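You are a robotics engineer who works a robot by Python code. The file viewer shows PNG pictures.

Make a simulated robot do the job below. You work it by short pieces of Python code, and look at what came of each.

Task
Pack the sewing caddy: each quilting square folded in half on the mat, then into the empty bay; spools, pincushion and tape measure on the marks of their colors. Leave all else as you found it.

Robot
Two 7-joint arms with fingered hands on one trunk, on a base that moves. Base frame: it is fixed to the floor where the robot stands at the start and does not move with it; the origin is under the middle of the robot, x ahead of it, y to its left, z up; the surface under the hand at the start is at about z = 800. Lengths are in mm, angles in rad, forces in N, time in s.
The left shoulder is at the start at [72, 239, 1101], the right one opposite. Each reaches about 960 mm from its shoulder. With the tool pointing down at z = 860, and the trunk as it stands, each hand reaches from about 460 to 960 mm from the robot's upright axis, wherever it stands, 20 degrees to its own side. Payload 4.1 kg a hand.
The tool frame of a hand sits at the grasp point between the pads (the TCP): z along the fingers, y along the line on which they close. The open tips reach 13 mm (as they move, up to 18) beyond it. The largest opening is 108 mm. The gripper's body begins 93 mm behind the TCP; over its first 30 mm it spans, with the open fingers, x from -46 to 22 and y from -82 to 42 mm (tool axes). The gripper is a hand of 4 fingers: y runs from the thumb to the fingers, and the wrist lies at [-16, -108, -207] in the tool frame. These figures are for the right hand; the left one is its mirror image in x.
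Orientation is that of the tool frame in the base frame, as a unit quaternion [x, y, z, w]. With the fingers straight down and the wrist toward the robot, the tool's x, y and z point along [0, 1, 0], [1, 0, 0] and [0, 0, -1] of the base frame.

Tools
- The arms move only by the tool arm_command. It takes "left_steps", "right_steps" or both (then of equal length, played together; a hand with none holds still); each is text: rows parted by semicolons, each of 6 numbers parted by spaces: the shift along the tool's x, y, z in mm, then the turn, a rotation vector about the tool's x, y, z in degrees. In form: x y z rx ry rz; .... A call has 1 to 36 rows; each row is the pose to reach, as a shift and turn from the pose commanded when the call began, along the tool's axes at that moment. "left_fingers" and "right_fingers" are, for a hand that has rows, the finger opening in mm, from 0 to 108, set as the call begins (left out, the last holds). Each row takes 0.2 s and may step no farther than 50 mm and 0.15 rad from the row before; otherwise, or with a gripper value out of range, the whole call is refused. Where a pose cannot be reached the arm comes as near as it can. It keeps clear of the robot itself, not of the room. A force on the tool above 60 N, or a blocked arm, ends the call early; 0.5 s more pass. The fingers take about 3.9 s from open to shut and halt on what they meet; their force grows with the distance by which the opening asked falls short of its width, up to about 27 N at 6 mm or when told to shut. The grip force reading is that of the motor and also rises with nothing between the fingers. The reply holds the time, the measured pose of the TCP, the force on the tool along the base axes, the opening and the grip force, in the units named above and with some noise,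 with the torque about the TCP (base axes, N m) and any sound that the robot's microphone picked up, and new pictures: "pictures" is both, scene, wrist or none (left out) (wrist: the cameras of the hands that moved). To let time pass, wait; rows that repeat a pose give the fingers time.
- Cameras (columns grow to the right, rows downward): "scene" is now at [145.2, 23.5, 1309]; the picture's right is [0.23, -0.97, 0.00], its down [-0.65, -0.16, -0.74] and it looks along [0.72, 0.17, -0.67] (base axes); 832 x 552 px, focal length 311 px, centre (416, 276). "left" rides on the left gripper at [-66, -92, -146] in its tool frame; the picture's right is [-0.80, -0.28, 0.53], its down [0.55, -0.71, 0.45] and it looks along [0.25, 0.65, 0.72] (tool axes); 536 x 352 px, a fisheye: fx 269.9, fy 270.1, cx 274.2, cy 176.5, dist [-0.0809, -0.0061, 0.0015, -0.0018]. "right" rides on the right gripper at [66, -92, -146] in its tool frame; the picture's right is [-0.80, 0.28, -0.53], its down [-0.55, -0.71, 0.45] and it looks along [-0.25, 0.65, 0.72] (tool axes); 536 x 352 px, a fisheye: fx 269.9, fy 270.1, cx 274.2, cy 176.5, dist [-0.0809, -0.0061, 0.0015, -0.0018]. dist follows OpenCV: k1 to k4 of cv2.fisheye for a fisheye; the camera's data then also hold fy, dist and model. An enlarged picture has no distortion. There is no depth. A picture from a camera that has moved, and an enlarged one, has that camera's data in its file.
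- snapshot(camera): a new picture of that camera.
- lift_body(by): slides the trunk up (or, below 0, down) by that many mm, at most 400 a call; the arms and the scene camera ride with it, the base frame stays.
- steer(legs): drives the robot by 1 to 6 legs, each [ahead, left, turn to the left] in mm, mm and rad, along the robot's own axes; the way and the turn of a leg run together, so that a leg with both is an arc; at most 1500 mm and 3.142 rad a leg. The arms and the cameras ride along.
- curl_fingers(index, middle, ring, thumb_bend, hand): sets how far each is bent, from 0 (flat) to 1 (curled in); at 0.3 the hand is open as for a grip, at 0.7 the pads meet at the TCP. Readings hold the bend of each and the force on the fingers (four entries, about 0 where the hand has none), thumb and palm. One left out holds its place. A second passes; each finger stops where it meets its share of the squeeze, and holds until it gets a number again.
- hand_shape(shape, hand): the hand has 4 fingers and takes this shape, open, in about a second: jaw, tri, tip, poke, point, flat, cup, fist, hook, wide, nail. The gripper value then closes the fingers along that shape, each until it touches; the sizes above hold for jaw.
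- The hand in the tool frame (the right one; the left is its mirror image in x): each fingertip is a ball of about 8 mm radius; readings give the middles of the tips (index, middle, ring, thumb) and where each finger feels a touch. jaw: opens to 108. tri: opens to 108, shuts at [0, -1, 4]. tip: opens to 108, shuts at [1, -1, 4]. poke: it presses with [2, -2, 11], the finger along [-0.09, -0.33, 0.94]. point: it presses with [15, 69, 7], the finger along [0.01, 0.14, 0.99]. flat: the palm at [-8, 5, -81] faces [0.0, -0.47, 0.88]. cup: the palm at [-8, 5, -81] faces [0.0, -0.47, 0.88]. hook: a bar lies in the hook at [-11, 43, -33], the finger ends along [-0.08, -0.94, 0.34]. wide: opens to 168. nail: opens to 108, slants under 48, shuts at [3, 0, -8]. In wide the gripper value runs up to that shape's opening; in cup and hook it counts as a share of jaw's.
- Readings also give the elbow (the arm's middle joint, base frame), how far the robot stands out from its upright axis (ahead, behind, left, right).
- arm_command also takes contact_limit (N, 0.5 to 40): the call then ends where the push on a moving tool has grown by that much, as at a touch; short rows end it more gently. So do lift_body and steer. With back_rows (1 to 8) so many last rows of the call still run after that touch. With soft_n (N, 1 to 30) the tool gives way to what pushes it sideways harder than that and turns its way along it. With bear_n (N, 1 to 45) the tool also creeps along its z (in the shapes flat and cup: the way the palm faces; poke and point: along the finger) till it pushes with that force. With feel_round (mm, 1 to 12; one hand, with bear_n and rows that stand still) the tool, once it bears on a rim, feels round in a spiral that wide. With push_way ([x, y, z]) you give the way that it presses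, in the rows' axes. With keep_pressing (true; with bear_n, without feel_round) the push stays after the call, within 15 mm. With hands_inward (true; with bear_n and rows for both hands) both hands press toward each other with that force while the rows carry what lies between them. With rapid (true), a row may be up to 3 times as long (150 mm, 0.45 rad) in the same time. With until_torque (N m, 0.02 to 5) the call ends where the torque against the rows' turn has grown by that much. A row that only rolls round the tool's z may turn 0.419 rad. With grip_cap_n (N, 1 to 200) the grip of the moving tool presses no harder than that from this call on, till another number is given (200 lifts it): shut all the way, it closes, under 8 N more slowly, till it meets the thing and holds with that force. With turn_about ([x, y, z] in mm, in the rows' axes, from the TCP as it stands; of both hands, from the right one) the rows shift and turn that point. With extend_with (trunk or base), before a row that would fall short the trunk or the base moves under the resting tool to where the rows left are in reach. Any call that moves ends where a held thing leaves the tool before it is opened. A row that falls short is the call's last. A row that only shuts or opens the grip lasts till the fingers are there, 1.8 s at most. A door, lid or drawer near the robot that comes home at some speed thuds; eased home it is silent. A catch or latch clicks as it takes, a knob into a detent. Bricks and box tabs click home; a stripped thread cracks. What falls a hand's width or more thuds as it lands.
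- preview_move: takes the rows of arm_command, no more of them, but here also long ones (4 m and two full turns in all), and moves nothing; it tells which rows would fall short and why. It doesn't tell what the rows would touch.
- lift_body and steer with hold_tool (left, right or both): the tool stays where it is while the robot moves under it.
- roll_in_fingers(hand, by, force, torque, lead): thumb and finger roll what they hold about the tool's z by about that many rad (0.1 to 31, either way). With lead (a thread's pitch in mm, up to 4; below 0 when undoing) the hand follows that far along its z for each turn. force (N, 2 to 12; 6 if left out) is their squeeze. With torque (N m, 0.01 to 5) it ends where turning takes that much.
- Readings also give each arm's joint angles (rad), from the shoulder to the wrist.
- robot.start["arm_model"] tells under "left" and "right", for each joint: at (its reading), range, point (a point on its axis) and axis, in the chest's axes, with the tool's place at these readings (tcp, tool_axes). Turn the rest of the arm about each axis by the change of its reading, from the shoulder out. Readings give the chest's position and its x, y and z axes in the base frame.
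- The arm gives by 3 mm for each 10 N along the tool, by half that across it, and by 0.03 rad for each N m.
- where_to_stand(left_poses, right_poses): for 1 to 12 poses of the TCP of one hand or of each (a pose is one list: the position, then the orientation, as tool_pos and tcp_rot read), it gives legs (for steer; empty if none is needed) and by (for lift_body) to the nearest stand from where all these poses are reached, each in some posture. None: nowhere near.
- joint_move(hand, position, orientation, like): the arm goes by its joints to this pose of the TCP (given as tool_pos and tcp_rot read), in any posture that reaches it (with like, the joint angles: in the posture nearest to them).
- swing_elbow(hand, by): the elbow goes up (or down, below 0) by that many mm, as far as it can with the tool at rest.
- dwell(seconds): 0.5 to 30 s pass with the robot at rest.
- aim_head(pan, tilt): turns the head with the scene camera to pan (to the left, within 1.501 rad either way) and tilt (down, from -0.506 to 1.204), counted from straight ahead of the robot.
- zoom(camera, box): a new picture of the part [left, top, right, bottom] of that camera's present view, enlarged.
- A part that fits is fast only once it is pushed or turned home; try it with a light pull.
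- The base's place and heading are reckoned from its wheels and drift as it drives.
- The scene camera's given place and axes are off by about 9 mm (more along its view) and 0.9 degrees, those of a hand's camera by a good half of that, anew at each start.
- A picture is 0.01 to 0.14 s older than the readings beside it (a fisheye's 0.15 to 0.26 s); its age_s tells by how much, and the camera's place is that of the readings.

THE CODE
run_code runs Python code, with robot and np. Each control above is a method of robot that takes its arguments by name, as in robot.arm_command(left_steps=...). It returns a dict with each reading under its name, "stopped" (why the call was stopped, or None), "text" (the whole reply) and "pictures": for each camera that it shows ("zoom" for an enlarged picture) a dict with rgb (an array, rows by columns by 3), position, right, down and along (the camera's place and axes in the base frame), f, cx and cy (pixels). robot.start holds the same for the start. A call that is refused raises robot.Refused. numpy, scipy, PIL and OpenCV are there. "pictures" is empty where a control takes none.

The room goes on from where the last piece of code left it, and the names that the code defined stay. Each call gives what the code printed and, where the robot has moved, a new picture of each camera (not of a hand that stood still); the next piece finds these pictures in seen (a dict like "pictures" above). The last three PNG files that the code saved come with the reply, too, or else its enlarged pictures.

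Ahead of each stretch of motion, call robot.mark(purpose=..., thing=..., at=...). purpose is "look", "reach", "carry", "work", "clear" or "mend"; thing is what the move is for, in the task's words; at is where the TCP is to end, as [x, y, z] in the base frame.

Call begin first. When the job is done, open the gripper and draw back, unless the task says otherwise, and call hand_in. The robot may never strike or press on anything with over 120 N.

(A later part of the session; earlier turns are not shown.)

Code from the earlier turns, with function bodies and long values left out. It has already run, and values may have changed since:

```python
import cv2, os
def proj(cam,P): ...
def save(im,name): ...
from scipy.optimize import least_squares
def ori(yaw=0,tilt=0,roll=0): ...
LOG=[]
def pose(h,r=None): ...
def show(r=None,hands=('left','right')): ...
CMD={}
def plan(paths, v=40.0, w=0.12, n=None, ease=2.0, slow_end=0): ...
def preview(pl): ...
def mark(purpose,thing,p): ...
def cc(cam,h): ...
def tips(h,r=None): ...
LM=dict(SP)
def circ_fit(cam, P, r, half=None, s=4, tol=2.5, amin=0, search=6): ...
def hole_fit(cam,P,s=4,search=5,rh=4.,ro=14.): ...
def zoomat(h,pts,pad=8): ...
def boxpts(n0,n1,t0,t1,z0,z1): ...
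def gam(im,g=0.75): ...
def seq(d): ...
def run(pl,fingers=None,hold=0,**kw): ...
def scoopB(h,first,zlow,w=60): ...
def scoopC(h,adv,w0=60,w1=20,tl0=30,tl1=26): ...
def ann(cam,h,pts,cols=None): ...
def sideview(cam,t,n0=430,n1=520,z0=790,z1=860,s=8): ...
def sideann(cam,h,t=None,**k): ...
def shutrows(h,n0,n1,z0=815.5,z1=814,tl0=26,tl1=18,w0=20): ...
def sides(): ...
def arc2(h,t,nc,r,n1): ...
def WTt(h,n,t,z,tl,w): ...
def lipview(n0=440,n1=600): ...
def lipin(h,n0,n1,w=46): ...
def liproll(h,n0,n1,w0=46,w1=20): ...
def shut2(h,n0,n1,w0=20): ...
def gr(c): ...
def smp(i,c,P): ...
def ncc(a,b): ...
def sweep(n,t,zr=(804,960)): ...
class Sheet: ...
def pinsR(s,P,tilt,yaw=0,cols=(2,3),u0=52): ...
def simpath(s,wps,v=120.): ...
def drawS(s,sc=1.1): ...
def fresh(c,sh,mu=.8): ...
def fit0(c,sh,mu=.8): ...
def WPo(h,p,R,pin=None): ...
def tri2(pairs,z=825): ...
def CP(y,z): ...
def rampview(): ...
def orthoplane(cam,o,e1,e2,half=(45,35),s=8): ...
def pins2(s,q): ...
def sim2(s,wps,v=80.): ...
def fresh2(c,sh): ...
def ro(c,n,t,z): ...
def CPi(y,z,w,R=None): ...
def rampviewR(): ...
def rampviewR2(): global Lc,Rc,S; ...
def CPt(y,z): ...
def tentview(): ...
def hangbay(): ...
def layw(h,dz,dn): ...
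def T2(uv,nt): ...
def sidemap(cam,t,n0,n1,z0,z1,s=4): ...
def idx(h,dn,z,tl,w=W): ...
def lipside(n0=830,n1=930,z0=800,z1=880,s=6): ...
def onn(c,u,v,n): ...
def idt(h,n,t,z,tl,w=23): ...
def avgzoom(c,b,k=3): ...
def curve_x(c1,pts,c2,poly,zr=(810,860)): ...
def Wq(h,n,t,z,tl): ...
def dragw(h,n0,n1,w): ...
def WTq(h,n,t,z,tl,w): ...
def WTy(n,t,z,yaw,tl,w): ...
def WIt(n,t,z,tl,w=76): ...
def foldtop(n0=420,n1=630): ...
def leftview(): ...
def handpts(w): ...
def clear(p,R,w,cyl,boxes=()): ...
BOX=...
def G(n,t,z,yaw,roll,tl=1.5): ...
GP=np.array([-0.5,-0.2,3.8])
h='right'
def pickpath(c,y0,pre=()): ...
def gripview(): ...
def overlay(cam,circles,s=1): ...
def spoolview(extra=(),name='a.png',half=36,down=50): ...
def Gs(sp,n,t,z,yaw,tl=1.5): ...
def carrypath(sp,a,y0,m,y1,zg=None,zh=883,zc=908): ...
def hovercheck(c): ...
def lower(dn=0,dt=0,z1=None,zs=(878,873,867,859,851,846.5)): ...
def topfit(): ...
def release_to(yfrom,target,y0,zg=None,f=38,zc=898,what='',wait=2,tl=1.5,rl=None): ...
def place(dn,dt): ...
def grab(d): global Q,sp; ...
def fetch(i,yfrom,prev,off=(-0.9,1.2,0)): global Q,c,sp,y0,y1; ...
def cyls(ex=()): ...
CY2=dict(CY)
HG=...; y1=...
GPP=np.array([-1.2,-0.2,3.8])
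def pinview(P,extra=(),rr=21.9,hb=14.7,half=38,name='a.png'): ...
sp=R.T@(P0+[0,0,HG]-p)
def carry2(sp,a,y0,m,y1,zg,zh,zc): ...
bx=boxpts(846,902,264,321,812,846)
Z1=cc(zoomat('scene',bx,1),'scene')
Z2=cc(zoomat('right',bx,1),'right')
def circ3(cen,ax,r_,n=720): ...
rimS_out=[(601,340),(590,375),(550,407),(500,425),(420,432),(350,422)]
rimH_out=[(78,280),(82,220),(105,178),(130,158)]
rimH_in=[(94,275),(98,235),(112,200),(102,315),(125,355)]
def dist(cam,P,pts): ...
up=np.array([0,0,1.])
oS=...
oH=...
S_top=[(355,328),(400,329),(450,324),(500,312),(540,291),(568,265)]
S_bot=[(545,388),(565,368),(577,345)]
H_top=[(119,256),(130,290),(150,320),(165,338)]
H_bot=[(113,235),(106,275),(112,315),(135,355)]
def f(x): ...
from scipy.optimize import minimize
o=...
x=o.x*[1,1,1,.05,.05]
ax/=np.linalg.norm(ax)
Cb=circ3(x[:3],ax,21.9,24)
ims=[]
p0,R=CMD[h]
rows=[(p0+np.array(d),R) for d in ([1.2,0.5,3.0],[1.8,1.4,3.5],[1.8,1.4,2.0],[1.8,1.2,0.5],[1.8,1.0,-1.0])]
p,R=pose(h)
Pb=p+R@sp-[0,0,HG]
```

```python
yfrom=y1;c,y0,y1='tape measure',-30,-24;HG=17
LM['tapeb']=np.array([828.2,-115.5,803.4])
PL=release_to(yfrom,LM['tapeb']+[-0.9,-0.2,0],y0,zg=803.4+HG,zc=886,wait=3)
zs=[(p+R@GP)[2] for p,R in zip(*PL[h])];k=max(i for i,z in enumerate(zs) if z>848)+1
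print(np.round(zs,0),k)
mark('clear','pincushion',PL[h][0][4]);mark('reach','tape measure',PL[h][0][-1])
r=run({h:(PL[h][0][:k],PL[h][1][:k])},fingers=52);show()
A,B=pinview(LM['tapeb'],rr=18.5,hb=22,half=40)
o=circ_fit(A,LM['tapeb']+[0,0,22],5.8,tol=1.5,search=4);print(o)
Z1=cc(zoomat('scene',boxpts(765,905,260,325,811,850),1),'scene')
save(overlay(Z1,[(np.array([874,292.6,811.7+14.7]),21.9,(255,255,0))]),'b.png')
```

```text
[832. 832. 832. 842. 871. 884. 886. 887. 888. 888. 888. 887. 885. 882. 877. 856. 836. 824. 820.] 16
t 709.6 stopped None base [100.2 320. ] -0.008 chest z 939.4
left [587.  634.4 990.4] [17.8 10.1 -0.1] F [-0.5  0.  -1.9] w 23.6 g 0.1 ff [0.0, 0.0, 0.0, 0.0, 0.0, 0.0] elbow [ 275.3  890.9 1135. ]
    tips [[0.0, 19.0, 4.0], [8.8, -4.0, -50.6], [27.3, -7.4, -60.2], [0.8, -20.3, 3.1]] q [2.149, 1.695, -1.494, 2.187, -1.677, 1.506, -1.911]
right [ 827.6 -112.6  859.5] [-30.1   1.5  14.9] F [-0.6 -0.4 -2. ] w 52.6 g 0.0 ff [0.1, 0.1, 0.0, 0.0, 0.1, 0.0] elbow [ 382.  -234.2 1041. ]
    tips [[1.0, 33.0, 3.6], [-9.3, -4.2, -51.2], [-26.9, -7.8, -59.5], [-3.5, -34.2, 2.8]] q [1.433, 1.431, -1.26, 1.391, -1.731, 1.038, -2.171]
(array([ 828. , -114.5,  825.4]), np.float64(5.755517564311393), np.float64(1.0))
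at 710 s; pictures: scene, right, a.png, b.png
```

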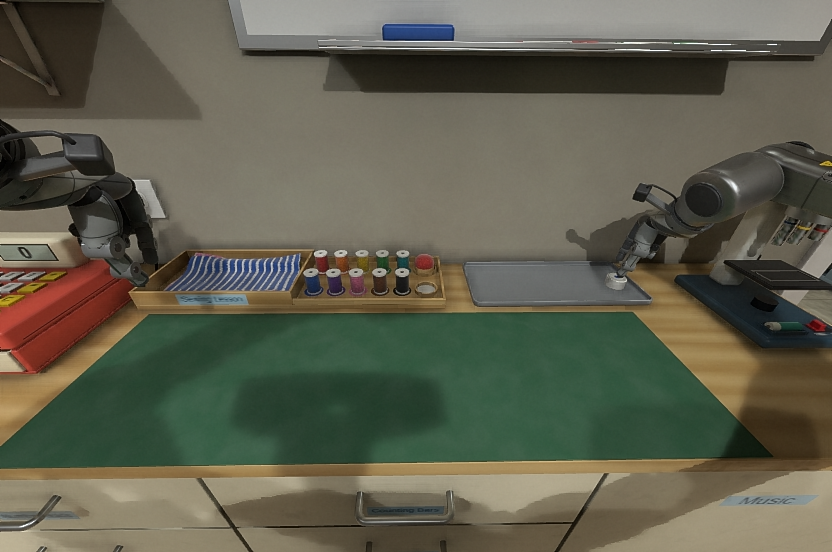

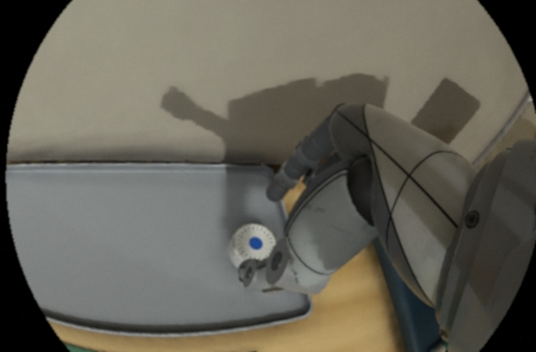

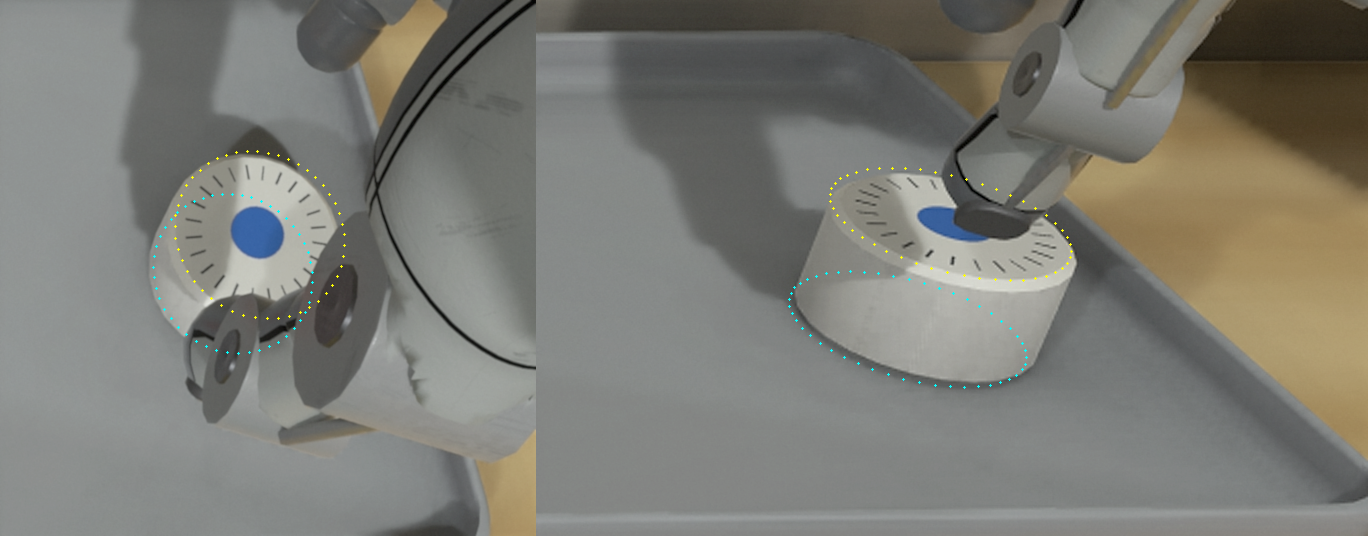

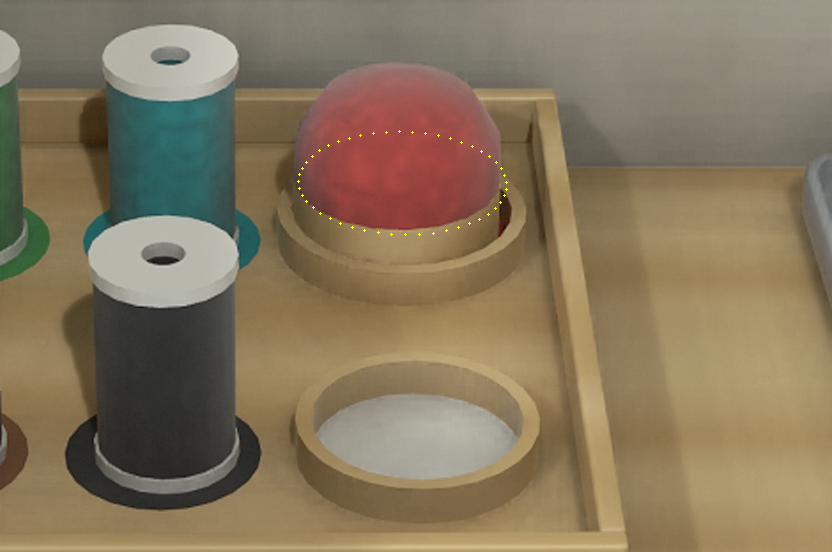

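```python
for rr in (20.5,23.6):
    o=circ_fit(Z1,LM['c_white'],rr,tol=1.2,search=3);print('white cup',o[0].round(1),round(o[1],1),round(o[2],2))
dd=PL[h][1][-1]@(GP-GPP)*0.6+[0,0.8,0]
r=run({h:([p+dd for p in PL[h][0][k:]],PL[h][1][k:])})
print(r['stopped'],r['right_force'],tips(h)[[0,3]].round(1))
def tapefit(P):
    A=cc(zoomat('right',boxpts(P[0]-28,P[0]+28,P[1]-28,P[1]+28,P[2],P[2]+26),1),'right')
    return circ_fit(A,P+[0,0,22],5.8,tol=1.2,search=5)
if not r['stopped'] and np.linalg.norm(r['right_force'])<6:
    r=run(seq({h:[CMD[h]]*3}),fingers=29,grip_cap_n=10)
    o=tapefit(LM['tapeb']);print('closed',r['right_gripper_width'],r['right_finger forces'],o)
    if 28<r['right_gripper_width']<38 and r['right_grip_force']>6 and o[2]>0.7:
        p,R=pose(h);P0=o[0]-[0,0,22];sp=R.T@(P0+[0,0,HG]-p);print(sp.round(1))
        pl=plan({h:carry2(sp,P0,y0,LM['c_white']+[0.2,1.3,0],y1,803.4+HG,824+HG,866)},v=40,slow_end=3)
        print(min(clear(p_,R_,34,CY2,BOX) for p_,R_ in zip(*pl[h])),len(pl[h][0]))
        mark('carry','tape measure',pl[h][0][-1]);r=run(pl);show()
        p,R=pose(h);Pb=p+R@sp-[0,0,HG];print(Pb.round(1),tapefit(Pb))
        A,B=pinview(Pb,[(LM['c_white'],20.5,(0,255,0)),(LM['c_white'],23.6,(0,255,0))],rr=18.3,hb=22,half=34)
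```

```text
white cup [794. 292. 820.] 20.3 1.0
white cup [794. 292. 820.] 23.4 0.96
None [-0.3, 1.3, -0.6] [[ 857.1 -130.3  822.5]
 [ 796.7 -100.6  820.4]]
closed 34.4 [8.6, 0.0, 0.0, 0.1, 8.5, 0.0] (array([ 826.5, -115.5,  825.4]), np.float64(5.769779340205515), np.float64(1.0))
[-1.8 -1.   4. ]
(np.float64(18.112970378841524), 'black') 15
t 717.3 stopped None base [100.2 320. ] -0.008 chest z 939.3
left [587.  635.7 990. ] [17.9 10.1 -0.2] F [-0.   0.2 -2.2] w 23.6 g 0.1 ff [0.0, 0.1, 0.1, 0.0, 0.0, 0.0] elbow [ 275.3  890.9 1135. ]
    tips [[0.0, 19.0, 4.0], [8.8, -4.0, -50.6], [27.3, -7.4, -60.2], [0.8, -20.3, 3.1]] q [2.15, 1.695, -1.494, 2.187, -1.677, 1.506, -1.911]
right [796.7 293.5 845.1] [-24.1   1.6  15.1] F [ 0.1  0.6 -0.1] w 34.2 g 10.3 ff [8.5, 0.0, 0.1, 0.1, 8.5, 0.0] elbow [ 543.9  -35.3 1060. ]
    tips [[-0.2, 22.4, 4.5], [-8.5, -3.4, -64.3], [-27.1, -4.6, -71.6], [-2.5, -24.3, 3.3]] q [1.707, 0.777, -1.316, 1.574, -2.007, 1.391, -1.433]
[795.6 293.2 823.7] (array([795.5, 293.6, 845.7]), np.float64(5.7768439295107425), np.float64(1.0))
at 717 s; pictures: scene, right, a.png
```

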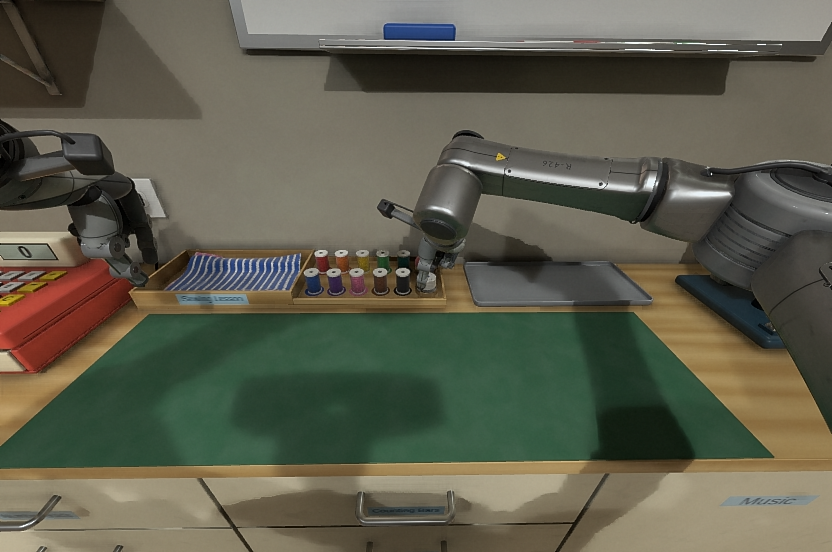

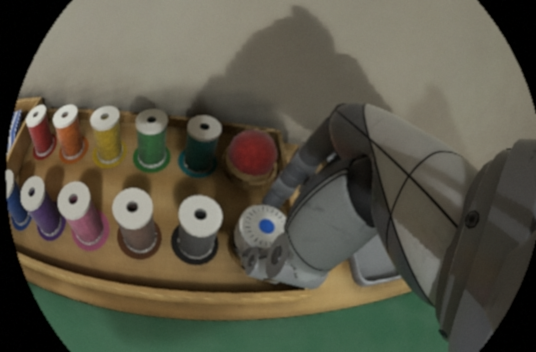

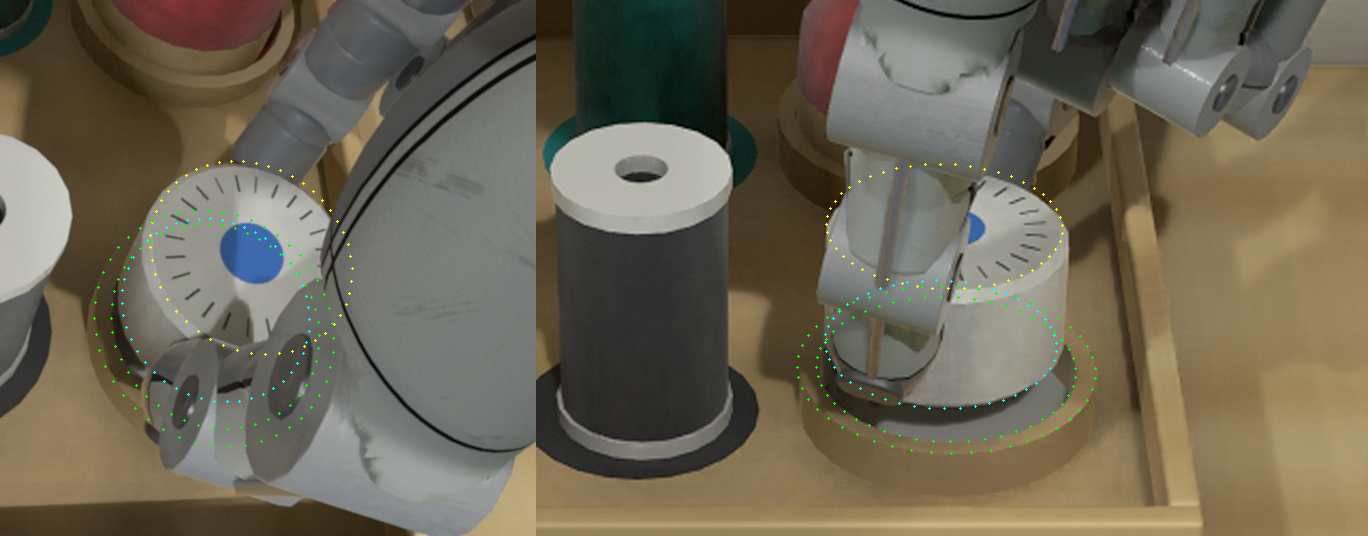

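```python
bx=boxpts(769,820,267,318,814,846)
Z1=cc(zoomat('scene',bx,1),'scene');Z2=cc(zoomat('right',bx,1),'right')
cam=cc(zoomat('right',boxpts(765,905,265,410,810,815),1),'right')
for k_ in ('m_black','m_brown','m_teal'):
    o=circ_fit(cam,LM[k_],18.7,tol=1.2,search=3);print(k_,(o[0]-LM[k_]).round(1),round(o[1],1),round(o[2],2))
o=circ_fit(cam,LM['c_red'],26.4,tol=1,search=3);print('red cup',(o[0]-LM['c_red']).round(1),round(o[1],1),round(o[2],2))
save(gam(Z1['rgb']),'a.png');save(gam(Z2['rgb']),'b.png');print(pose(h)[0]-CMD[h][0])
```

```text
m_black [0.9 0.7 0. ] 18.9 0.84
m_brown [0.8 0.7 0. ] 18.8 0.77
m_teal [1.1 0.4 0. ] 18.9 0.76
red cup [1.  0.1 0. ] 26.5 0.76
[ 1.2 -0.4 -0.3]
at 717 s; pictures: a.png, b.png
```

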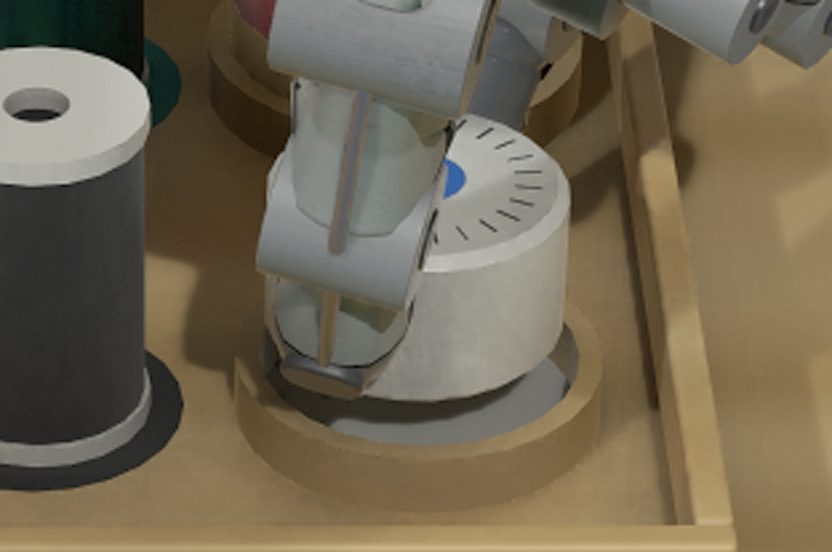

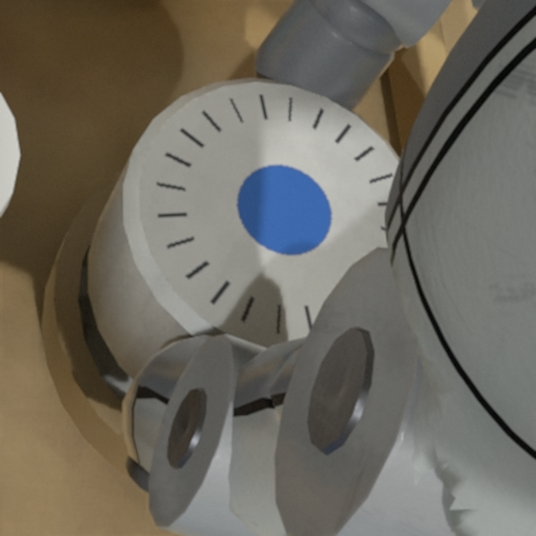

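```python
S_in=[(262,370),(290,408),(350,437),(420,445),(490,438),(545,413),(573,385),(578,350)];S_b=[(370,396),(420,402),(470,398),(520,378),(552,355),(563,328)]
H_in=[(80,290),(81,325),(95,360),(112,385)];H_b=[(89,270),(90,305),(105,345),(125,372)]
def nm(f,x0,st=0.7):
    x0=np.array(x0,float);o=minimize(lambda x:np.sum(np.square(f(x))),x0,method='Nelder-Mead',options=dict(initial_simplex=x0+np.vstack([np.zeros(len(x0)),np.eye(len(x0))*st]),maxiter=800));return o.x,np.round(f(o.x),1)
cS,e=nm(lambda x:dist(Z1,circ3(np.array([x[0],x[1],820]),up,20.4,2000),S_in),[794,292]);print('cup scene',cS.round(1),e)
cH,e=nm(lambda x:dist(Z2,circ3(np.array([x[0],x[1],820]),up,20.4,2000),H_in),[794,292]);print('cup hand',cH.round(1),e)
for zb in (823,824,825,826):
    tS,e=nm(lambda x:dist(Z1,circ3(np.array([x[0],x[1],zb]),up,19,2000),S_b),[794,292])
    tH,e2=nm(lambda x:dist(Z2,circ3(np.array([x[0],x[1],zb]),up,19,2000),H_b),[794,292]);print(zb,'scene',(tS-cS).round(1),e.max(),'hand',(tH-cH).round(1),e2.max())
```

```text
cup scene [793.7 292.1] [1.3 0.7 1.3 0.8 0.1 1.  0.4 0.1]
cup hand [795.6 292.2] [1.4 1.7 0.5 0.9]
823 scene [3.9 0.5] 1.5 hand [0.5 0.8] 1.0
824 scene [2.4 0.6] 1.4 hand [0.1 1.1] 1.0
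825 scene [1.  0.7] 1.4 hand [-0.3  1.3] 1.0
826 scene [-0.5  0.8] 1.3 hand [-0.7  1.5] 1.1
at 717 s; pictures: none, as the robot has not moved
```

```python
p0,R=CMD[h];zb=Pb[2]
rows=[(p0+[0.1,-0.8,z-zb],R) for z in (822,818.5,815.5,812.8)]
mark('carry','tape measure',rows[-1][0]);r=run(seq({h:rows}),contact_limit=6);show()
p,R=pose(h);Pb=p+R@sp-[0,0,HG];print(Pb.round(1),tapefit(Pb))
A,B=pinview(Pb,[(LM['c_white'],20.4,(0,255,0))],rr=19,hb=20.5,half=34)
```

```text
t 718.6 stopped None base [100.2 320. ] -0.008 chest z 939.3
left [586.9 635.7 990. ] [17.9 10.1 -0.2] F [-0.1  0.1 -2.2] w 23.6 g 0.2 ff [0.1, 0.0, 0.1, 0.1, 0.1, 0.0] elbow [ 275.3  890.9 1135. ]
    tips [[0.0, 19.0, 4.0], [8.8, -4.0, -50.6], [27.3, -7.4, -60.2], [0.8, -20.3, 3.1]] q [2.15, 1.695, -1.494, 2.187, -1.677, 1.506, -1.911]
right [796.4 292.9 833.8] [-24.1   1.6  15.1] F [-0.   0.2 -0.5] w 34.2 g 10.2 ff [8.5, 0.1, 0.1, 0.0, 8.6, 0.0] elbow [ 544.9  -35.7 1055. ]
    tips [[-0.2, 22.4, 4.5], [-8.5, -3.4, -64.3], [-27.1, -4.6, -71.6], [-2.5, -24.3, 3.3]] q [1.691, 0.775, -1.325, 1.583, -2.021, 1.382, -1.421]
[795.3 292.6 812.4] (array([795.4, 292.9, 834.4]), np.float64(5.776057936683801), np.float64(1.0))
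at 719 s; pictures: scene, right, a.png
```

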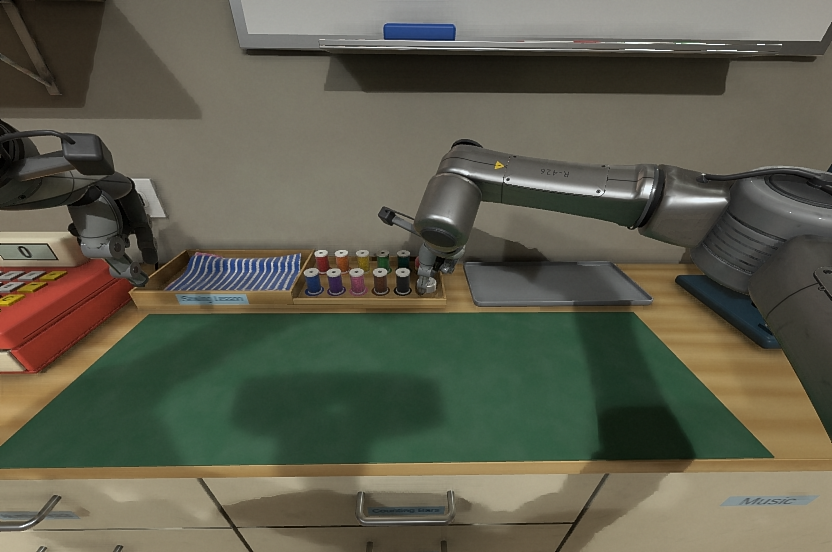

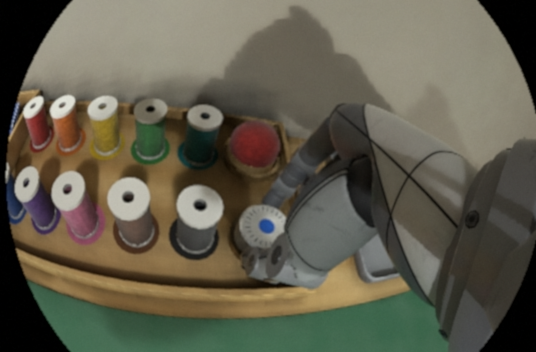

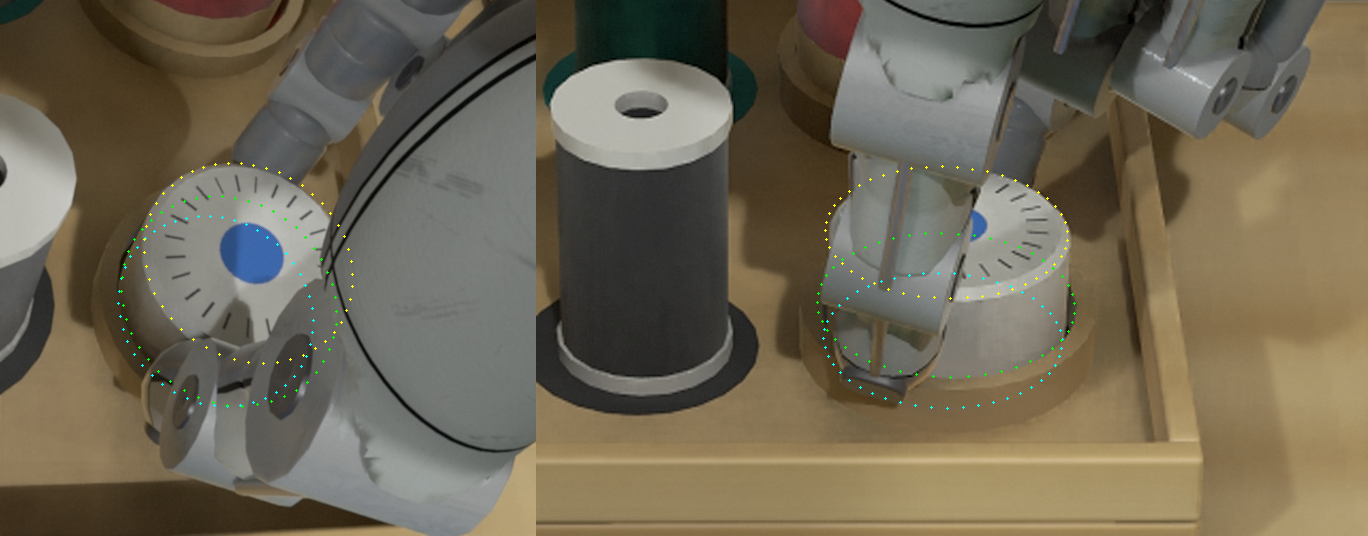

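```python
p0,R=CMD[h]
W=[(p0+[0,0,14],R),(p0+[0,-1,48],R),(p0+[-22,-22,88],R),(np.array([690,150,965.]),ori(-21,6,8)),(np.array([600,30,990.]),ori(-18,10,0))]
pl=plan({h:W},v=42,slow_end=2)
P=[p0]*2+list(pl[h][0]);Rs=[R]*2+list(pl[h][1])
pl={h:(P,Rs),'left':([CMD['left'][0]]*len(P),[CMD['left'][1]]*len(P))}
print(len(P),[(round(float(a),1),b) for a,b in (clear(p_,R_,min(90,34+5.7*(i+1)),CY2,BOX) for i,(p_,R_) in enumerate(zip(P,Rs)))][:7])
print(preview({h:(P,Rs)}))
```

```text
15 [(13.0, 'nearwall'), (11.0, 'nearwall'), (14.7, 'nearwall'), (24.3, 'black'), (59.1, 'black'), (97.4, 'nearwall'), (116.4, 'nearwall')]
every row is in reach
right fingertips at the last pose, as now bent (base frame): [[571.0, 247.0, 990.0], [534.0, 235.0, 1052.0], [532.0, 217.0, 1059.0], [524.0, 241.0, 982.0]]
at 719 s; pictures: scene
```

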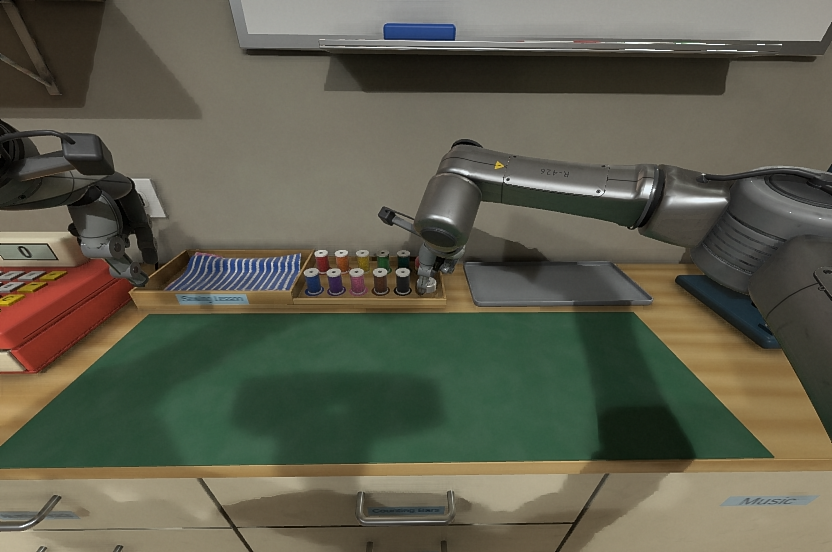

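```python
mark('clear','tape measure',P[-1]);r=run(pl,fingers=85);show()
Z1=cc(zoomat('scene',boxpts(745,915,256,550,811,860),1),'scene');Z2=cc(zoomat('scene',boxpts(745,915,545,830,800,850),1),'scene')
save(gam(Z1['rgb']),'a.png');save(gam(Z2['rgb']),'b.png')
```

```text
t 724.1 stopped None base [100.2 320. ] -0.008 chest z 939.8
left [587.9 633.9 989.9] [17.8 10.1 -0.1] F [-0.5 -0.2 -1. ] w 87.2 g 0.1 ff [0.0, 0.1, 0.0, 0.0, 0.0, 0.1] elbow [ 277.5  891.1 1136. ]
    tips [[0.2, 50.7, 4.2], [8.8, -4.0, -50.6], [27.3, -7.4, -60.2], [5.9, -50.3, 2.9]] q [2.145, 1.689, -1.496, 2.185, -1.681, 1.504, -1.909]
right [600.7  30.7 989.1] [-18.2   9.7   0. ] F [ 0.1  0.8 -1.5] w 84.4 g 0.0 ff [0.0, 0.0, 0.1, 0.0, 0.0, 0.0] elbow [ 316.6 -236.  1122. ]
    tips [[0.2, 49.8, 4.1], [-8.9, -4.1, -50.1], [-27.6, -7.7, -60.3], [-5.9, -50.1, 2.9]] q [1.866, 1.588, -1.168, 2.15, -1.714, 1.604, -1.878]
at 724 s; pictures: scene, right, left, a.png, b.png
```

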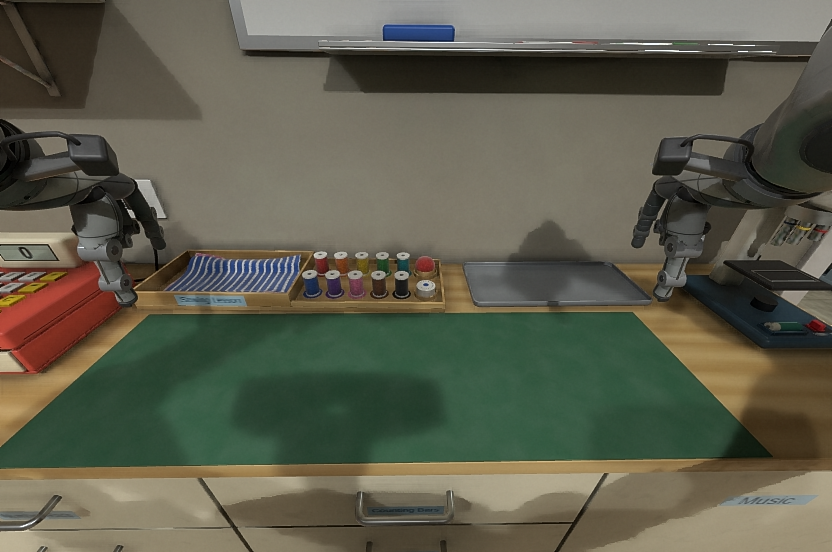

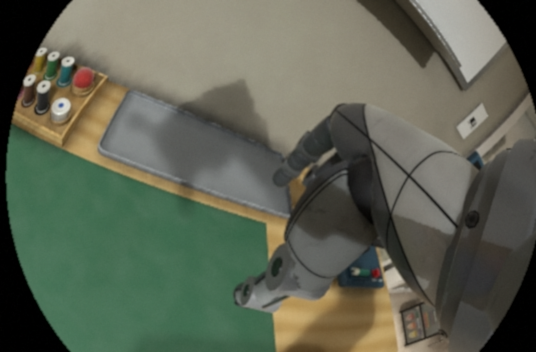

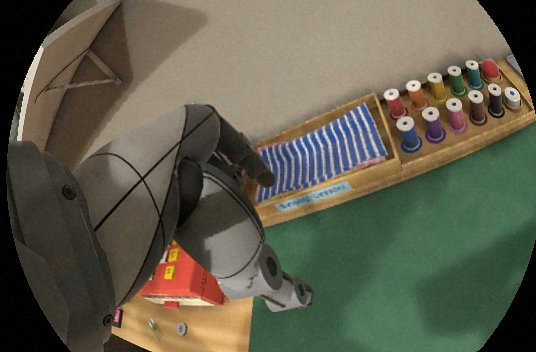

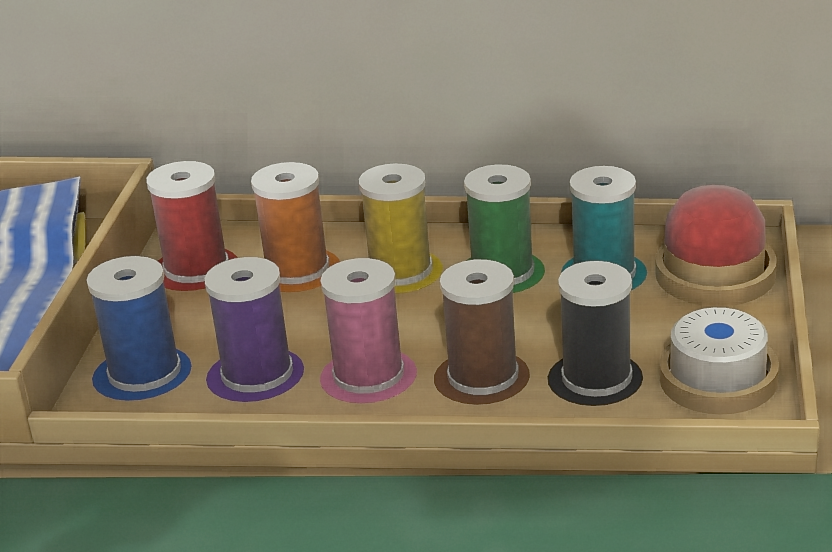

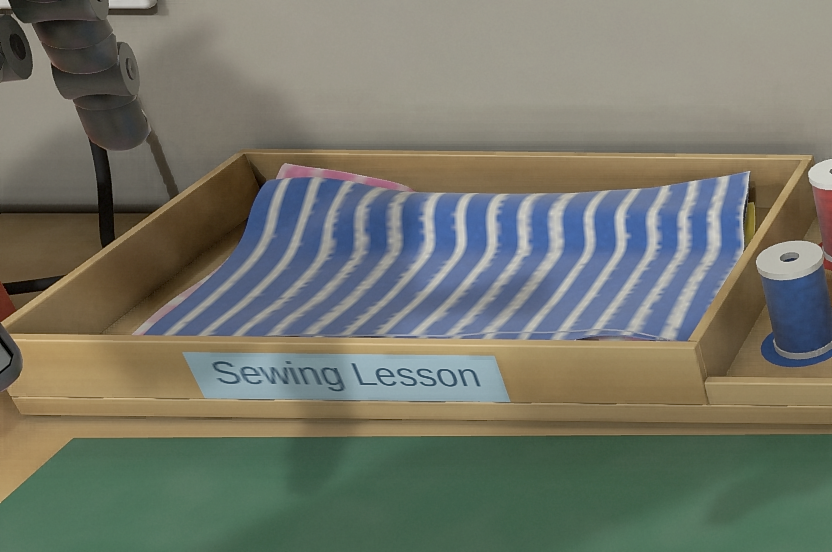

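```python
for k_ in [k for k in LM if k.startswith('m_')]:
    P_=LM[k_]+[-8,0,45];o=hole_fit(Z1,P_,search=12)
    print(k_,o and ((o[0]-LM[k_])[:2].round(1),round(float(o[1]),2)))
for k_ in ('m_blue','m_purple','m_pink','m_brown','m_black'):
    o=circ_fit(Z1,LM[k_]+[-8,0,0],18.7,tol=1.2,search=9);print('mark',k_,(o[0]-LM[k_]).round(1),round(o[1],1),round(o[2],2))
o=circ_fit(Z1,LM['c_white']+[-8,0,13.7],5.8,tol=1.2,search=10);print('tape',(o[0]-LM['c_white']).round(1),o[1:])
o=circ_fit(Z1,LM['c_white']+[-8,0,0],23.5,tol=1.,search=10);print('white cup',(o[0]-LM['c_white']).round(1),o[1:])
print(LOG[-1][2]['text'][-600:])
s0=robot.start['pictures']['scene']['rgb'];save(np.vstack([gam(s0),gam(seen['scene']['rgb'])]),'a.png')
ZL=cc(zoomat('left',boxpts(740,915,545,830,800,850),1),'left');save(gam(ZL['rgb']),'b.png')
```

```text
m_red (array([-6. , -1.2]), 0.92)
m_orange (array([-6.8, -0.5]), 0.91)
m_yellow (array([-8.2, -1.2]), 0.93)
m_green (array([-8.8, -1. ]), 0.93)
m_teal (array([-10. ,  -0.5]), 0.9)
m_blue (array([-6.5,  0. ]), 0.91)
m_purple (array([-7. ,  0.2]), 0.91)
m_pink (array([-7.8,  1.2]), 0.93)
m_brown (array([-9. ,  0.8]), 0.91)
m_black (array([-10. ,   0.8]), 0.9)
mark m_blue [-6.6  0.9  0. ] 18.9 0.84
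mark m_purple [-7.6  1.   0. ] 18.9 0.84
mark m_pink [-8.6  1.2  0. ] 18.9 0.79
mark m_brown [-9.6  1.2  0. ] 18.9 0.84
mark m_black [-10.6   1.4   0. ] 18.9 0.82
tape [-10.3   1.2  13.7] (np.float64(5.704253471400169), np.float64(1.0))
white cup [-12.   1.   0.] (np.float64(23.453571685046686), np.float64(0.6777777777777778))
0.2, 49.8, 4.1], [-8.9, -4.1, -50.1], [-27.6, -7.7, -60.3], [-5.9, -50.1, 2.9]]
right_joint angles: [1.866, 1.588, -1.168, 2.15, -1.714, 1.604, -1.878]
right_elbow: [384.0, -108.0, 1122.0]
left joints allow a turn about the tool's z of: [0.698, -5.236]
right joints allow a turn about the tool's z of: [5.236, -0.873]
trunk travel left (down, up): [-446.0, 494.0]
robot x, y, heading: [-24.3, 327.0, 0.375]
stands out: [560.0, 290.0, 650.0, 630.0]
chest position: [-20.0, 333.4, 939.8]
chest axes: [[0.9295, 0.3688, -0.0029], [-0.3688, 0.9295, 0.0], [0.0027, 0.0011, 1.0]]
head pan, tilt: [0.0, 0.55]
at 724 s; pictures: a.png, b.png
```

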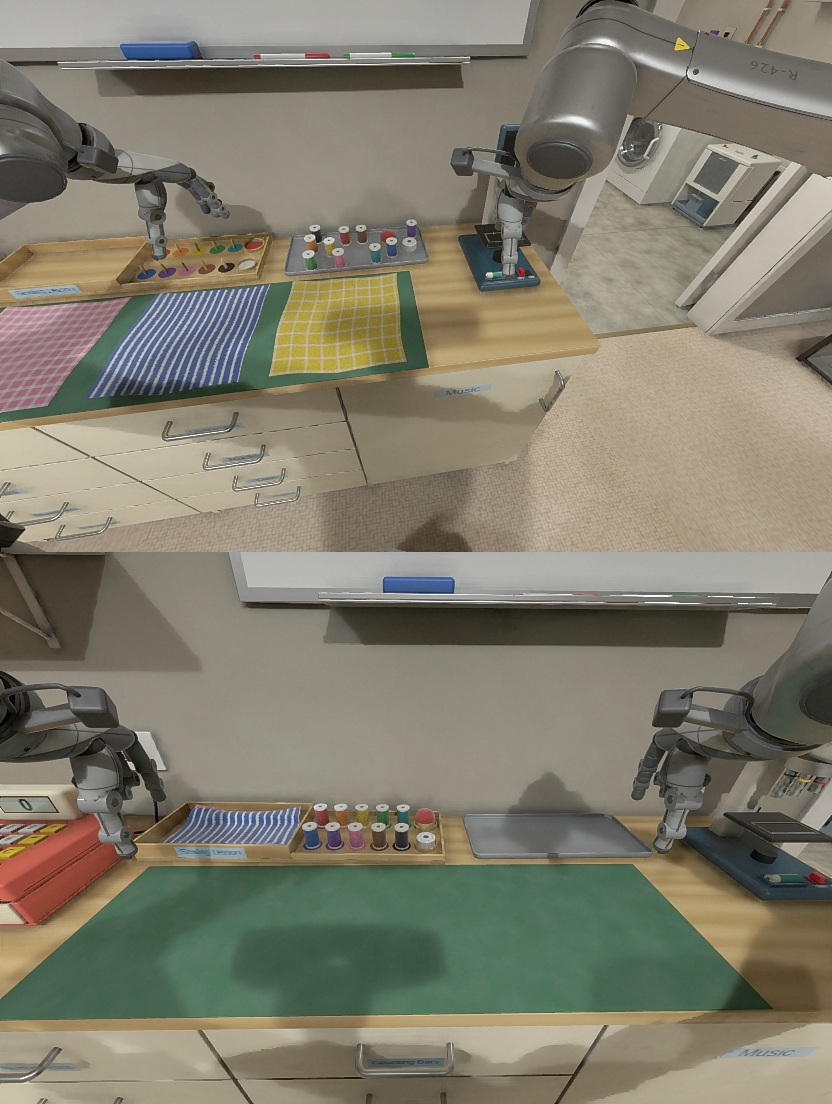

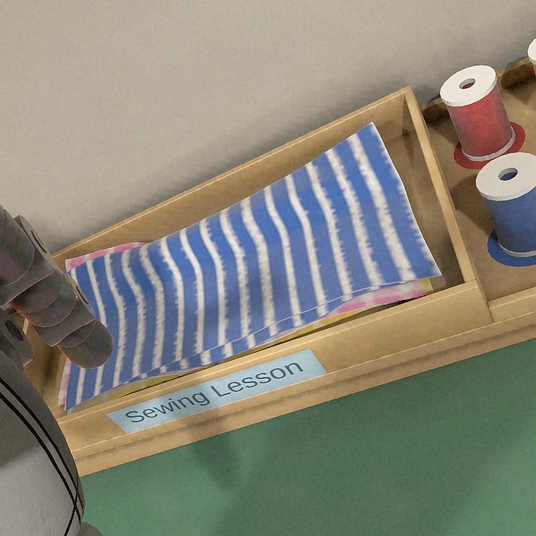

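```python
Za=cc(zoomat('scene',boxpts(752,895,258,330,811,850),1),'scene');Zb=cc(zoomat('right',boxpts(752,895,258,330,811,850),1),'right')
save(np.hstack([gam(Za['rgb'])[8:544],gam(Zb['rgb'])]),'a.png')
Zc=cc(zoomat('left',boxpts(745,830,550,700,811,845),1),'left');Zd=cc(zoomat('left',boxpts(745,830,680,830,811,845),1),'left')
save(np.hstack([gam(Zd['rgb']),gam(Zc['rgb'])]),'b.png')
```

```text
at 724 s; pictures: a.png, b.png
```

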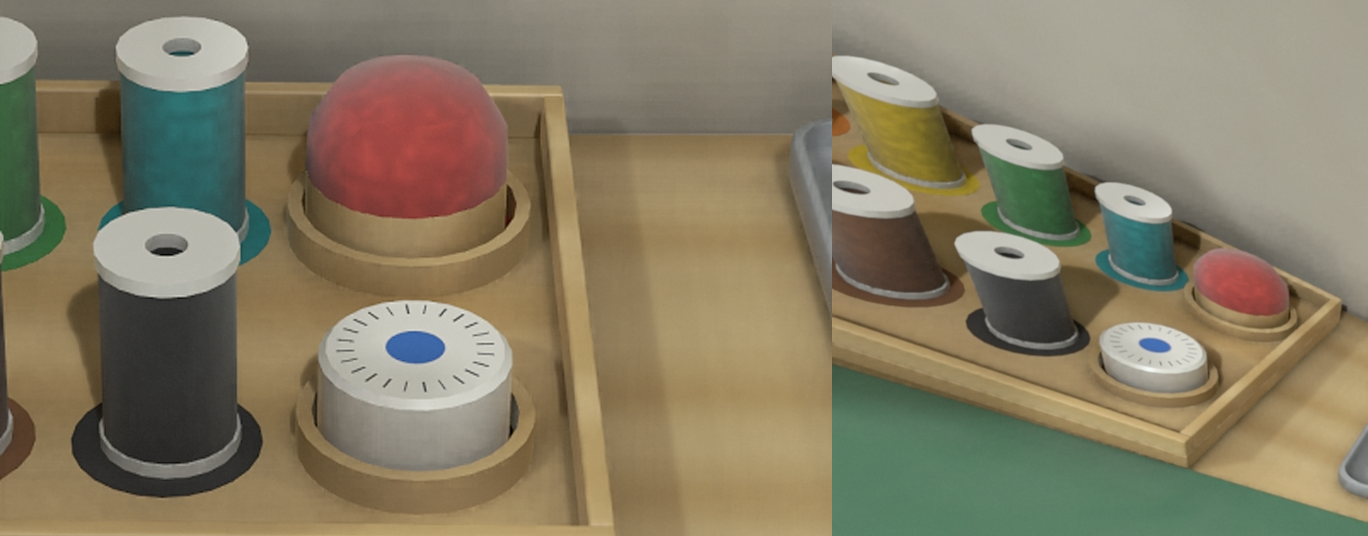

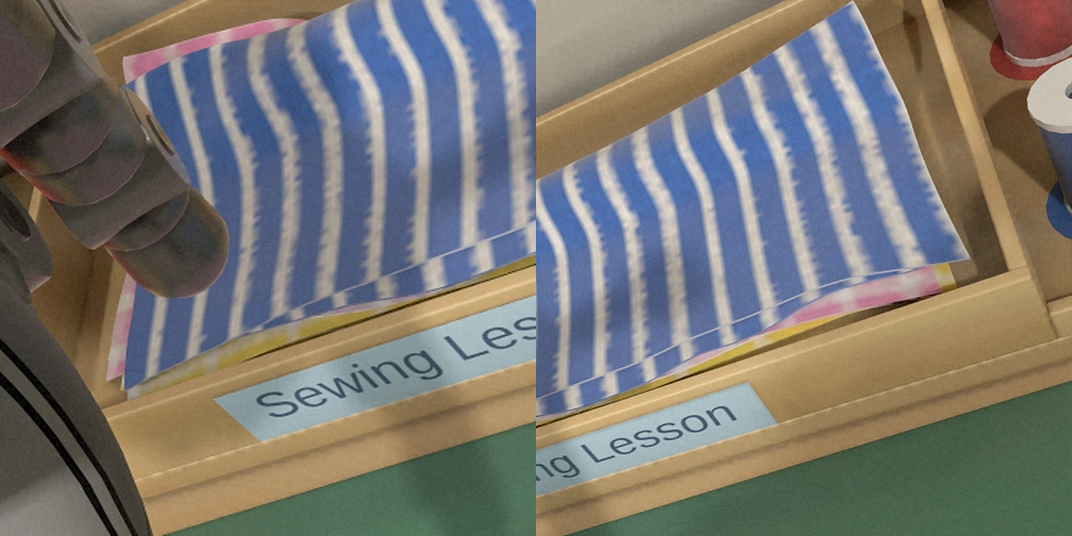

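Request:
hand_in()

```text
Handed in.
```

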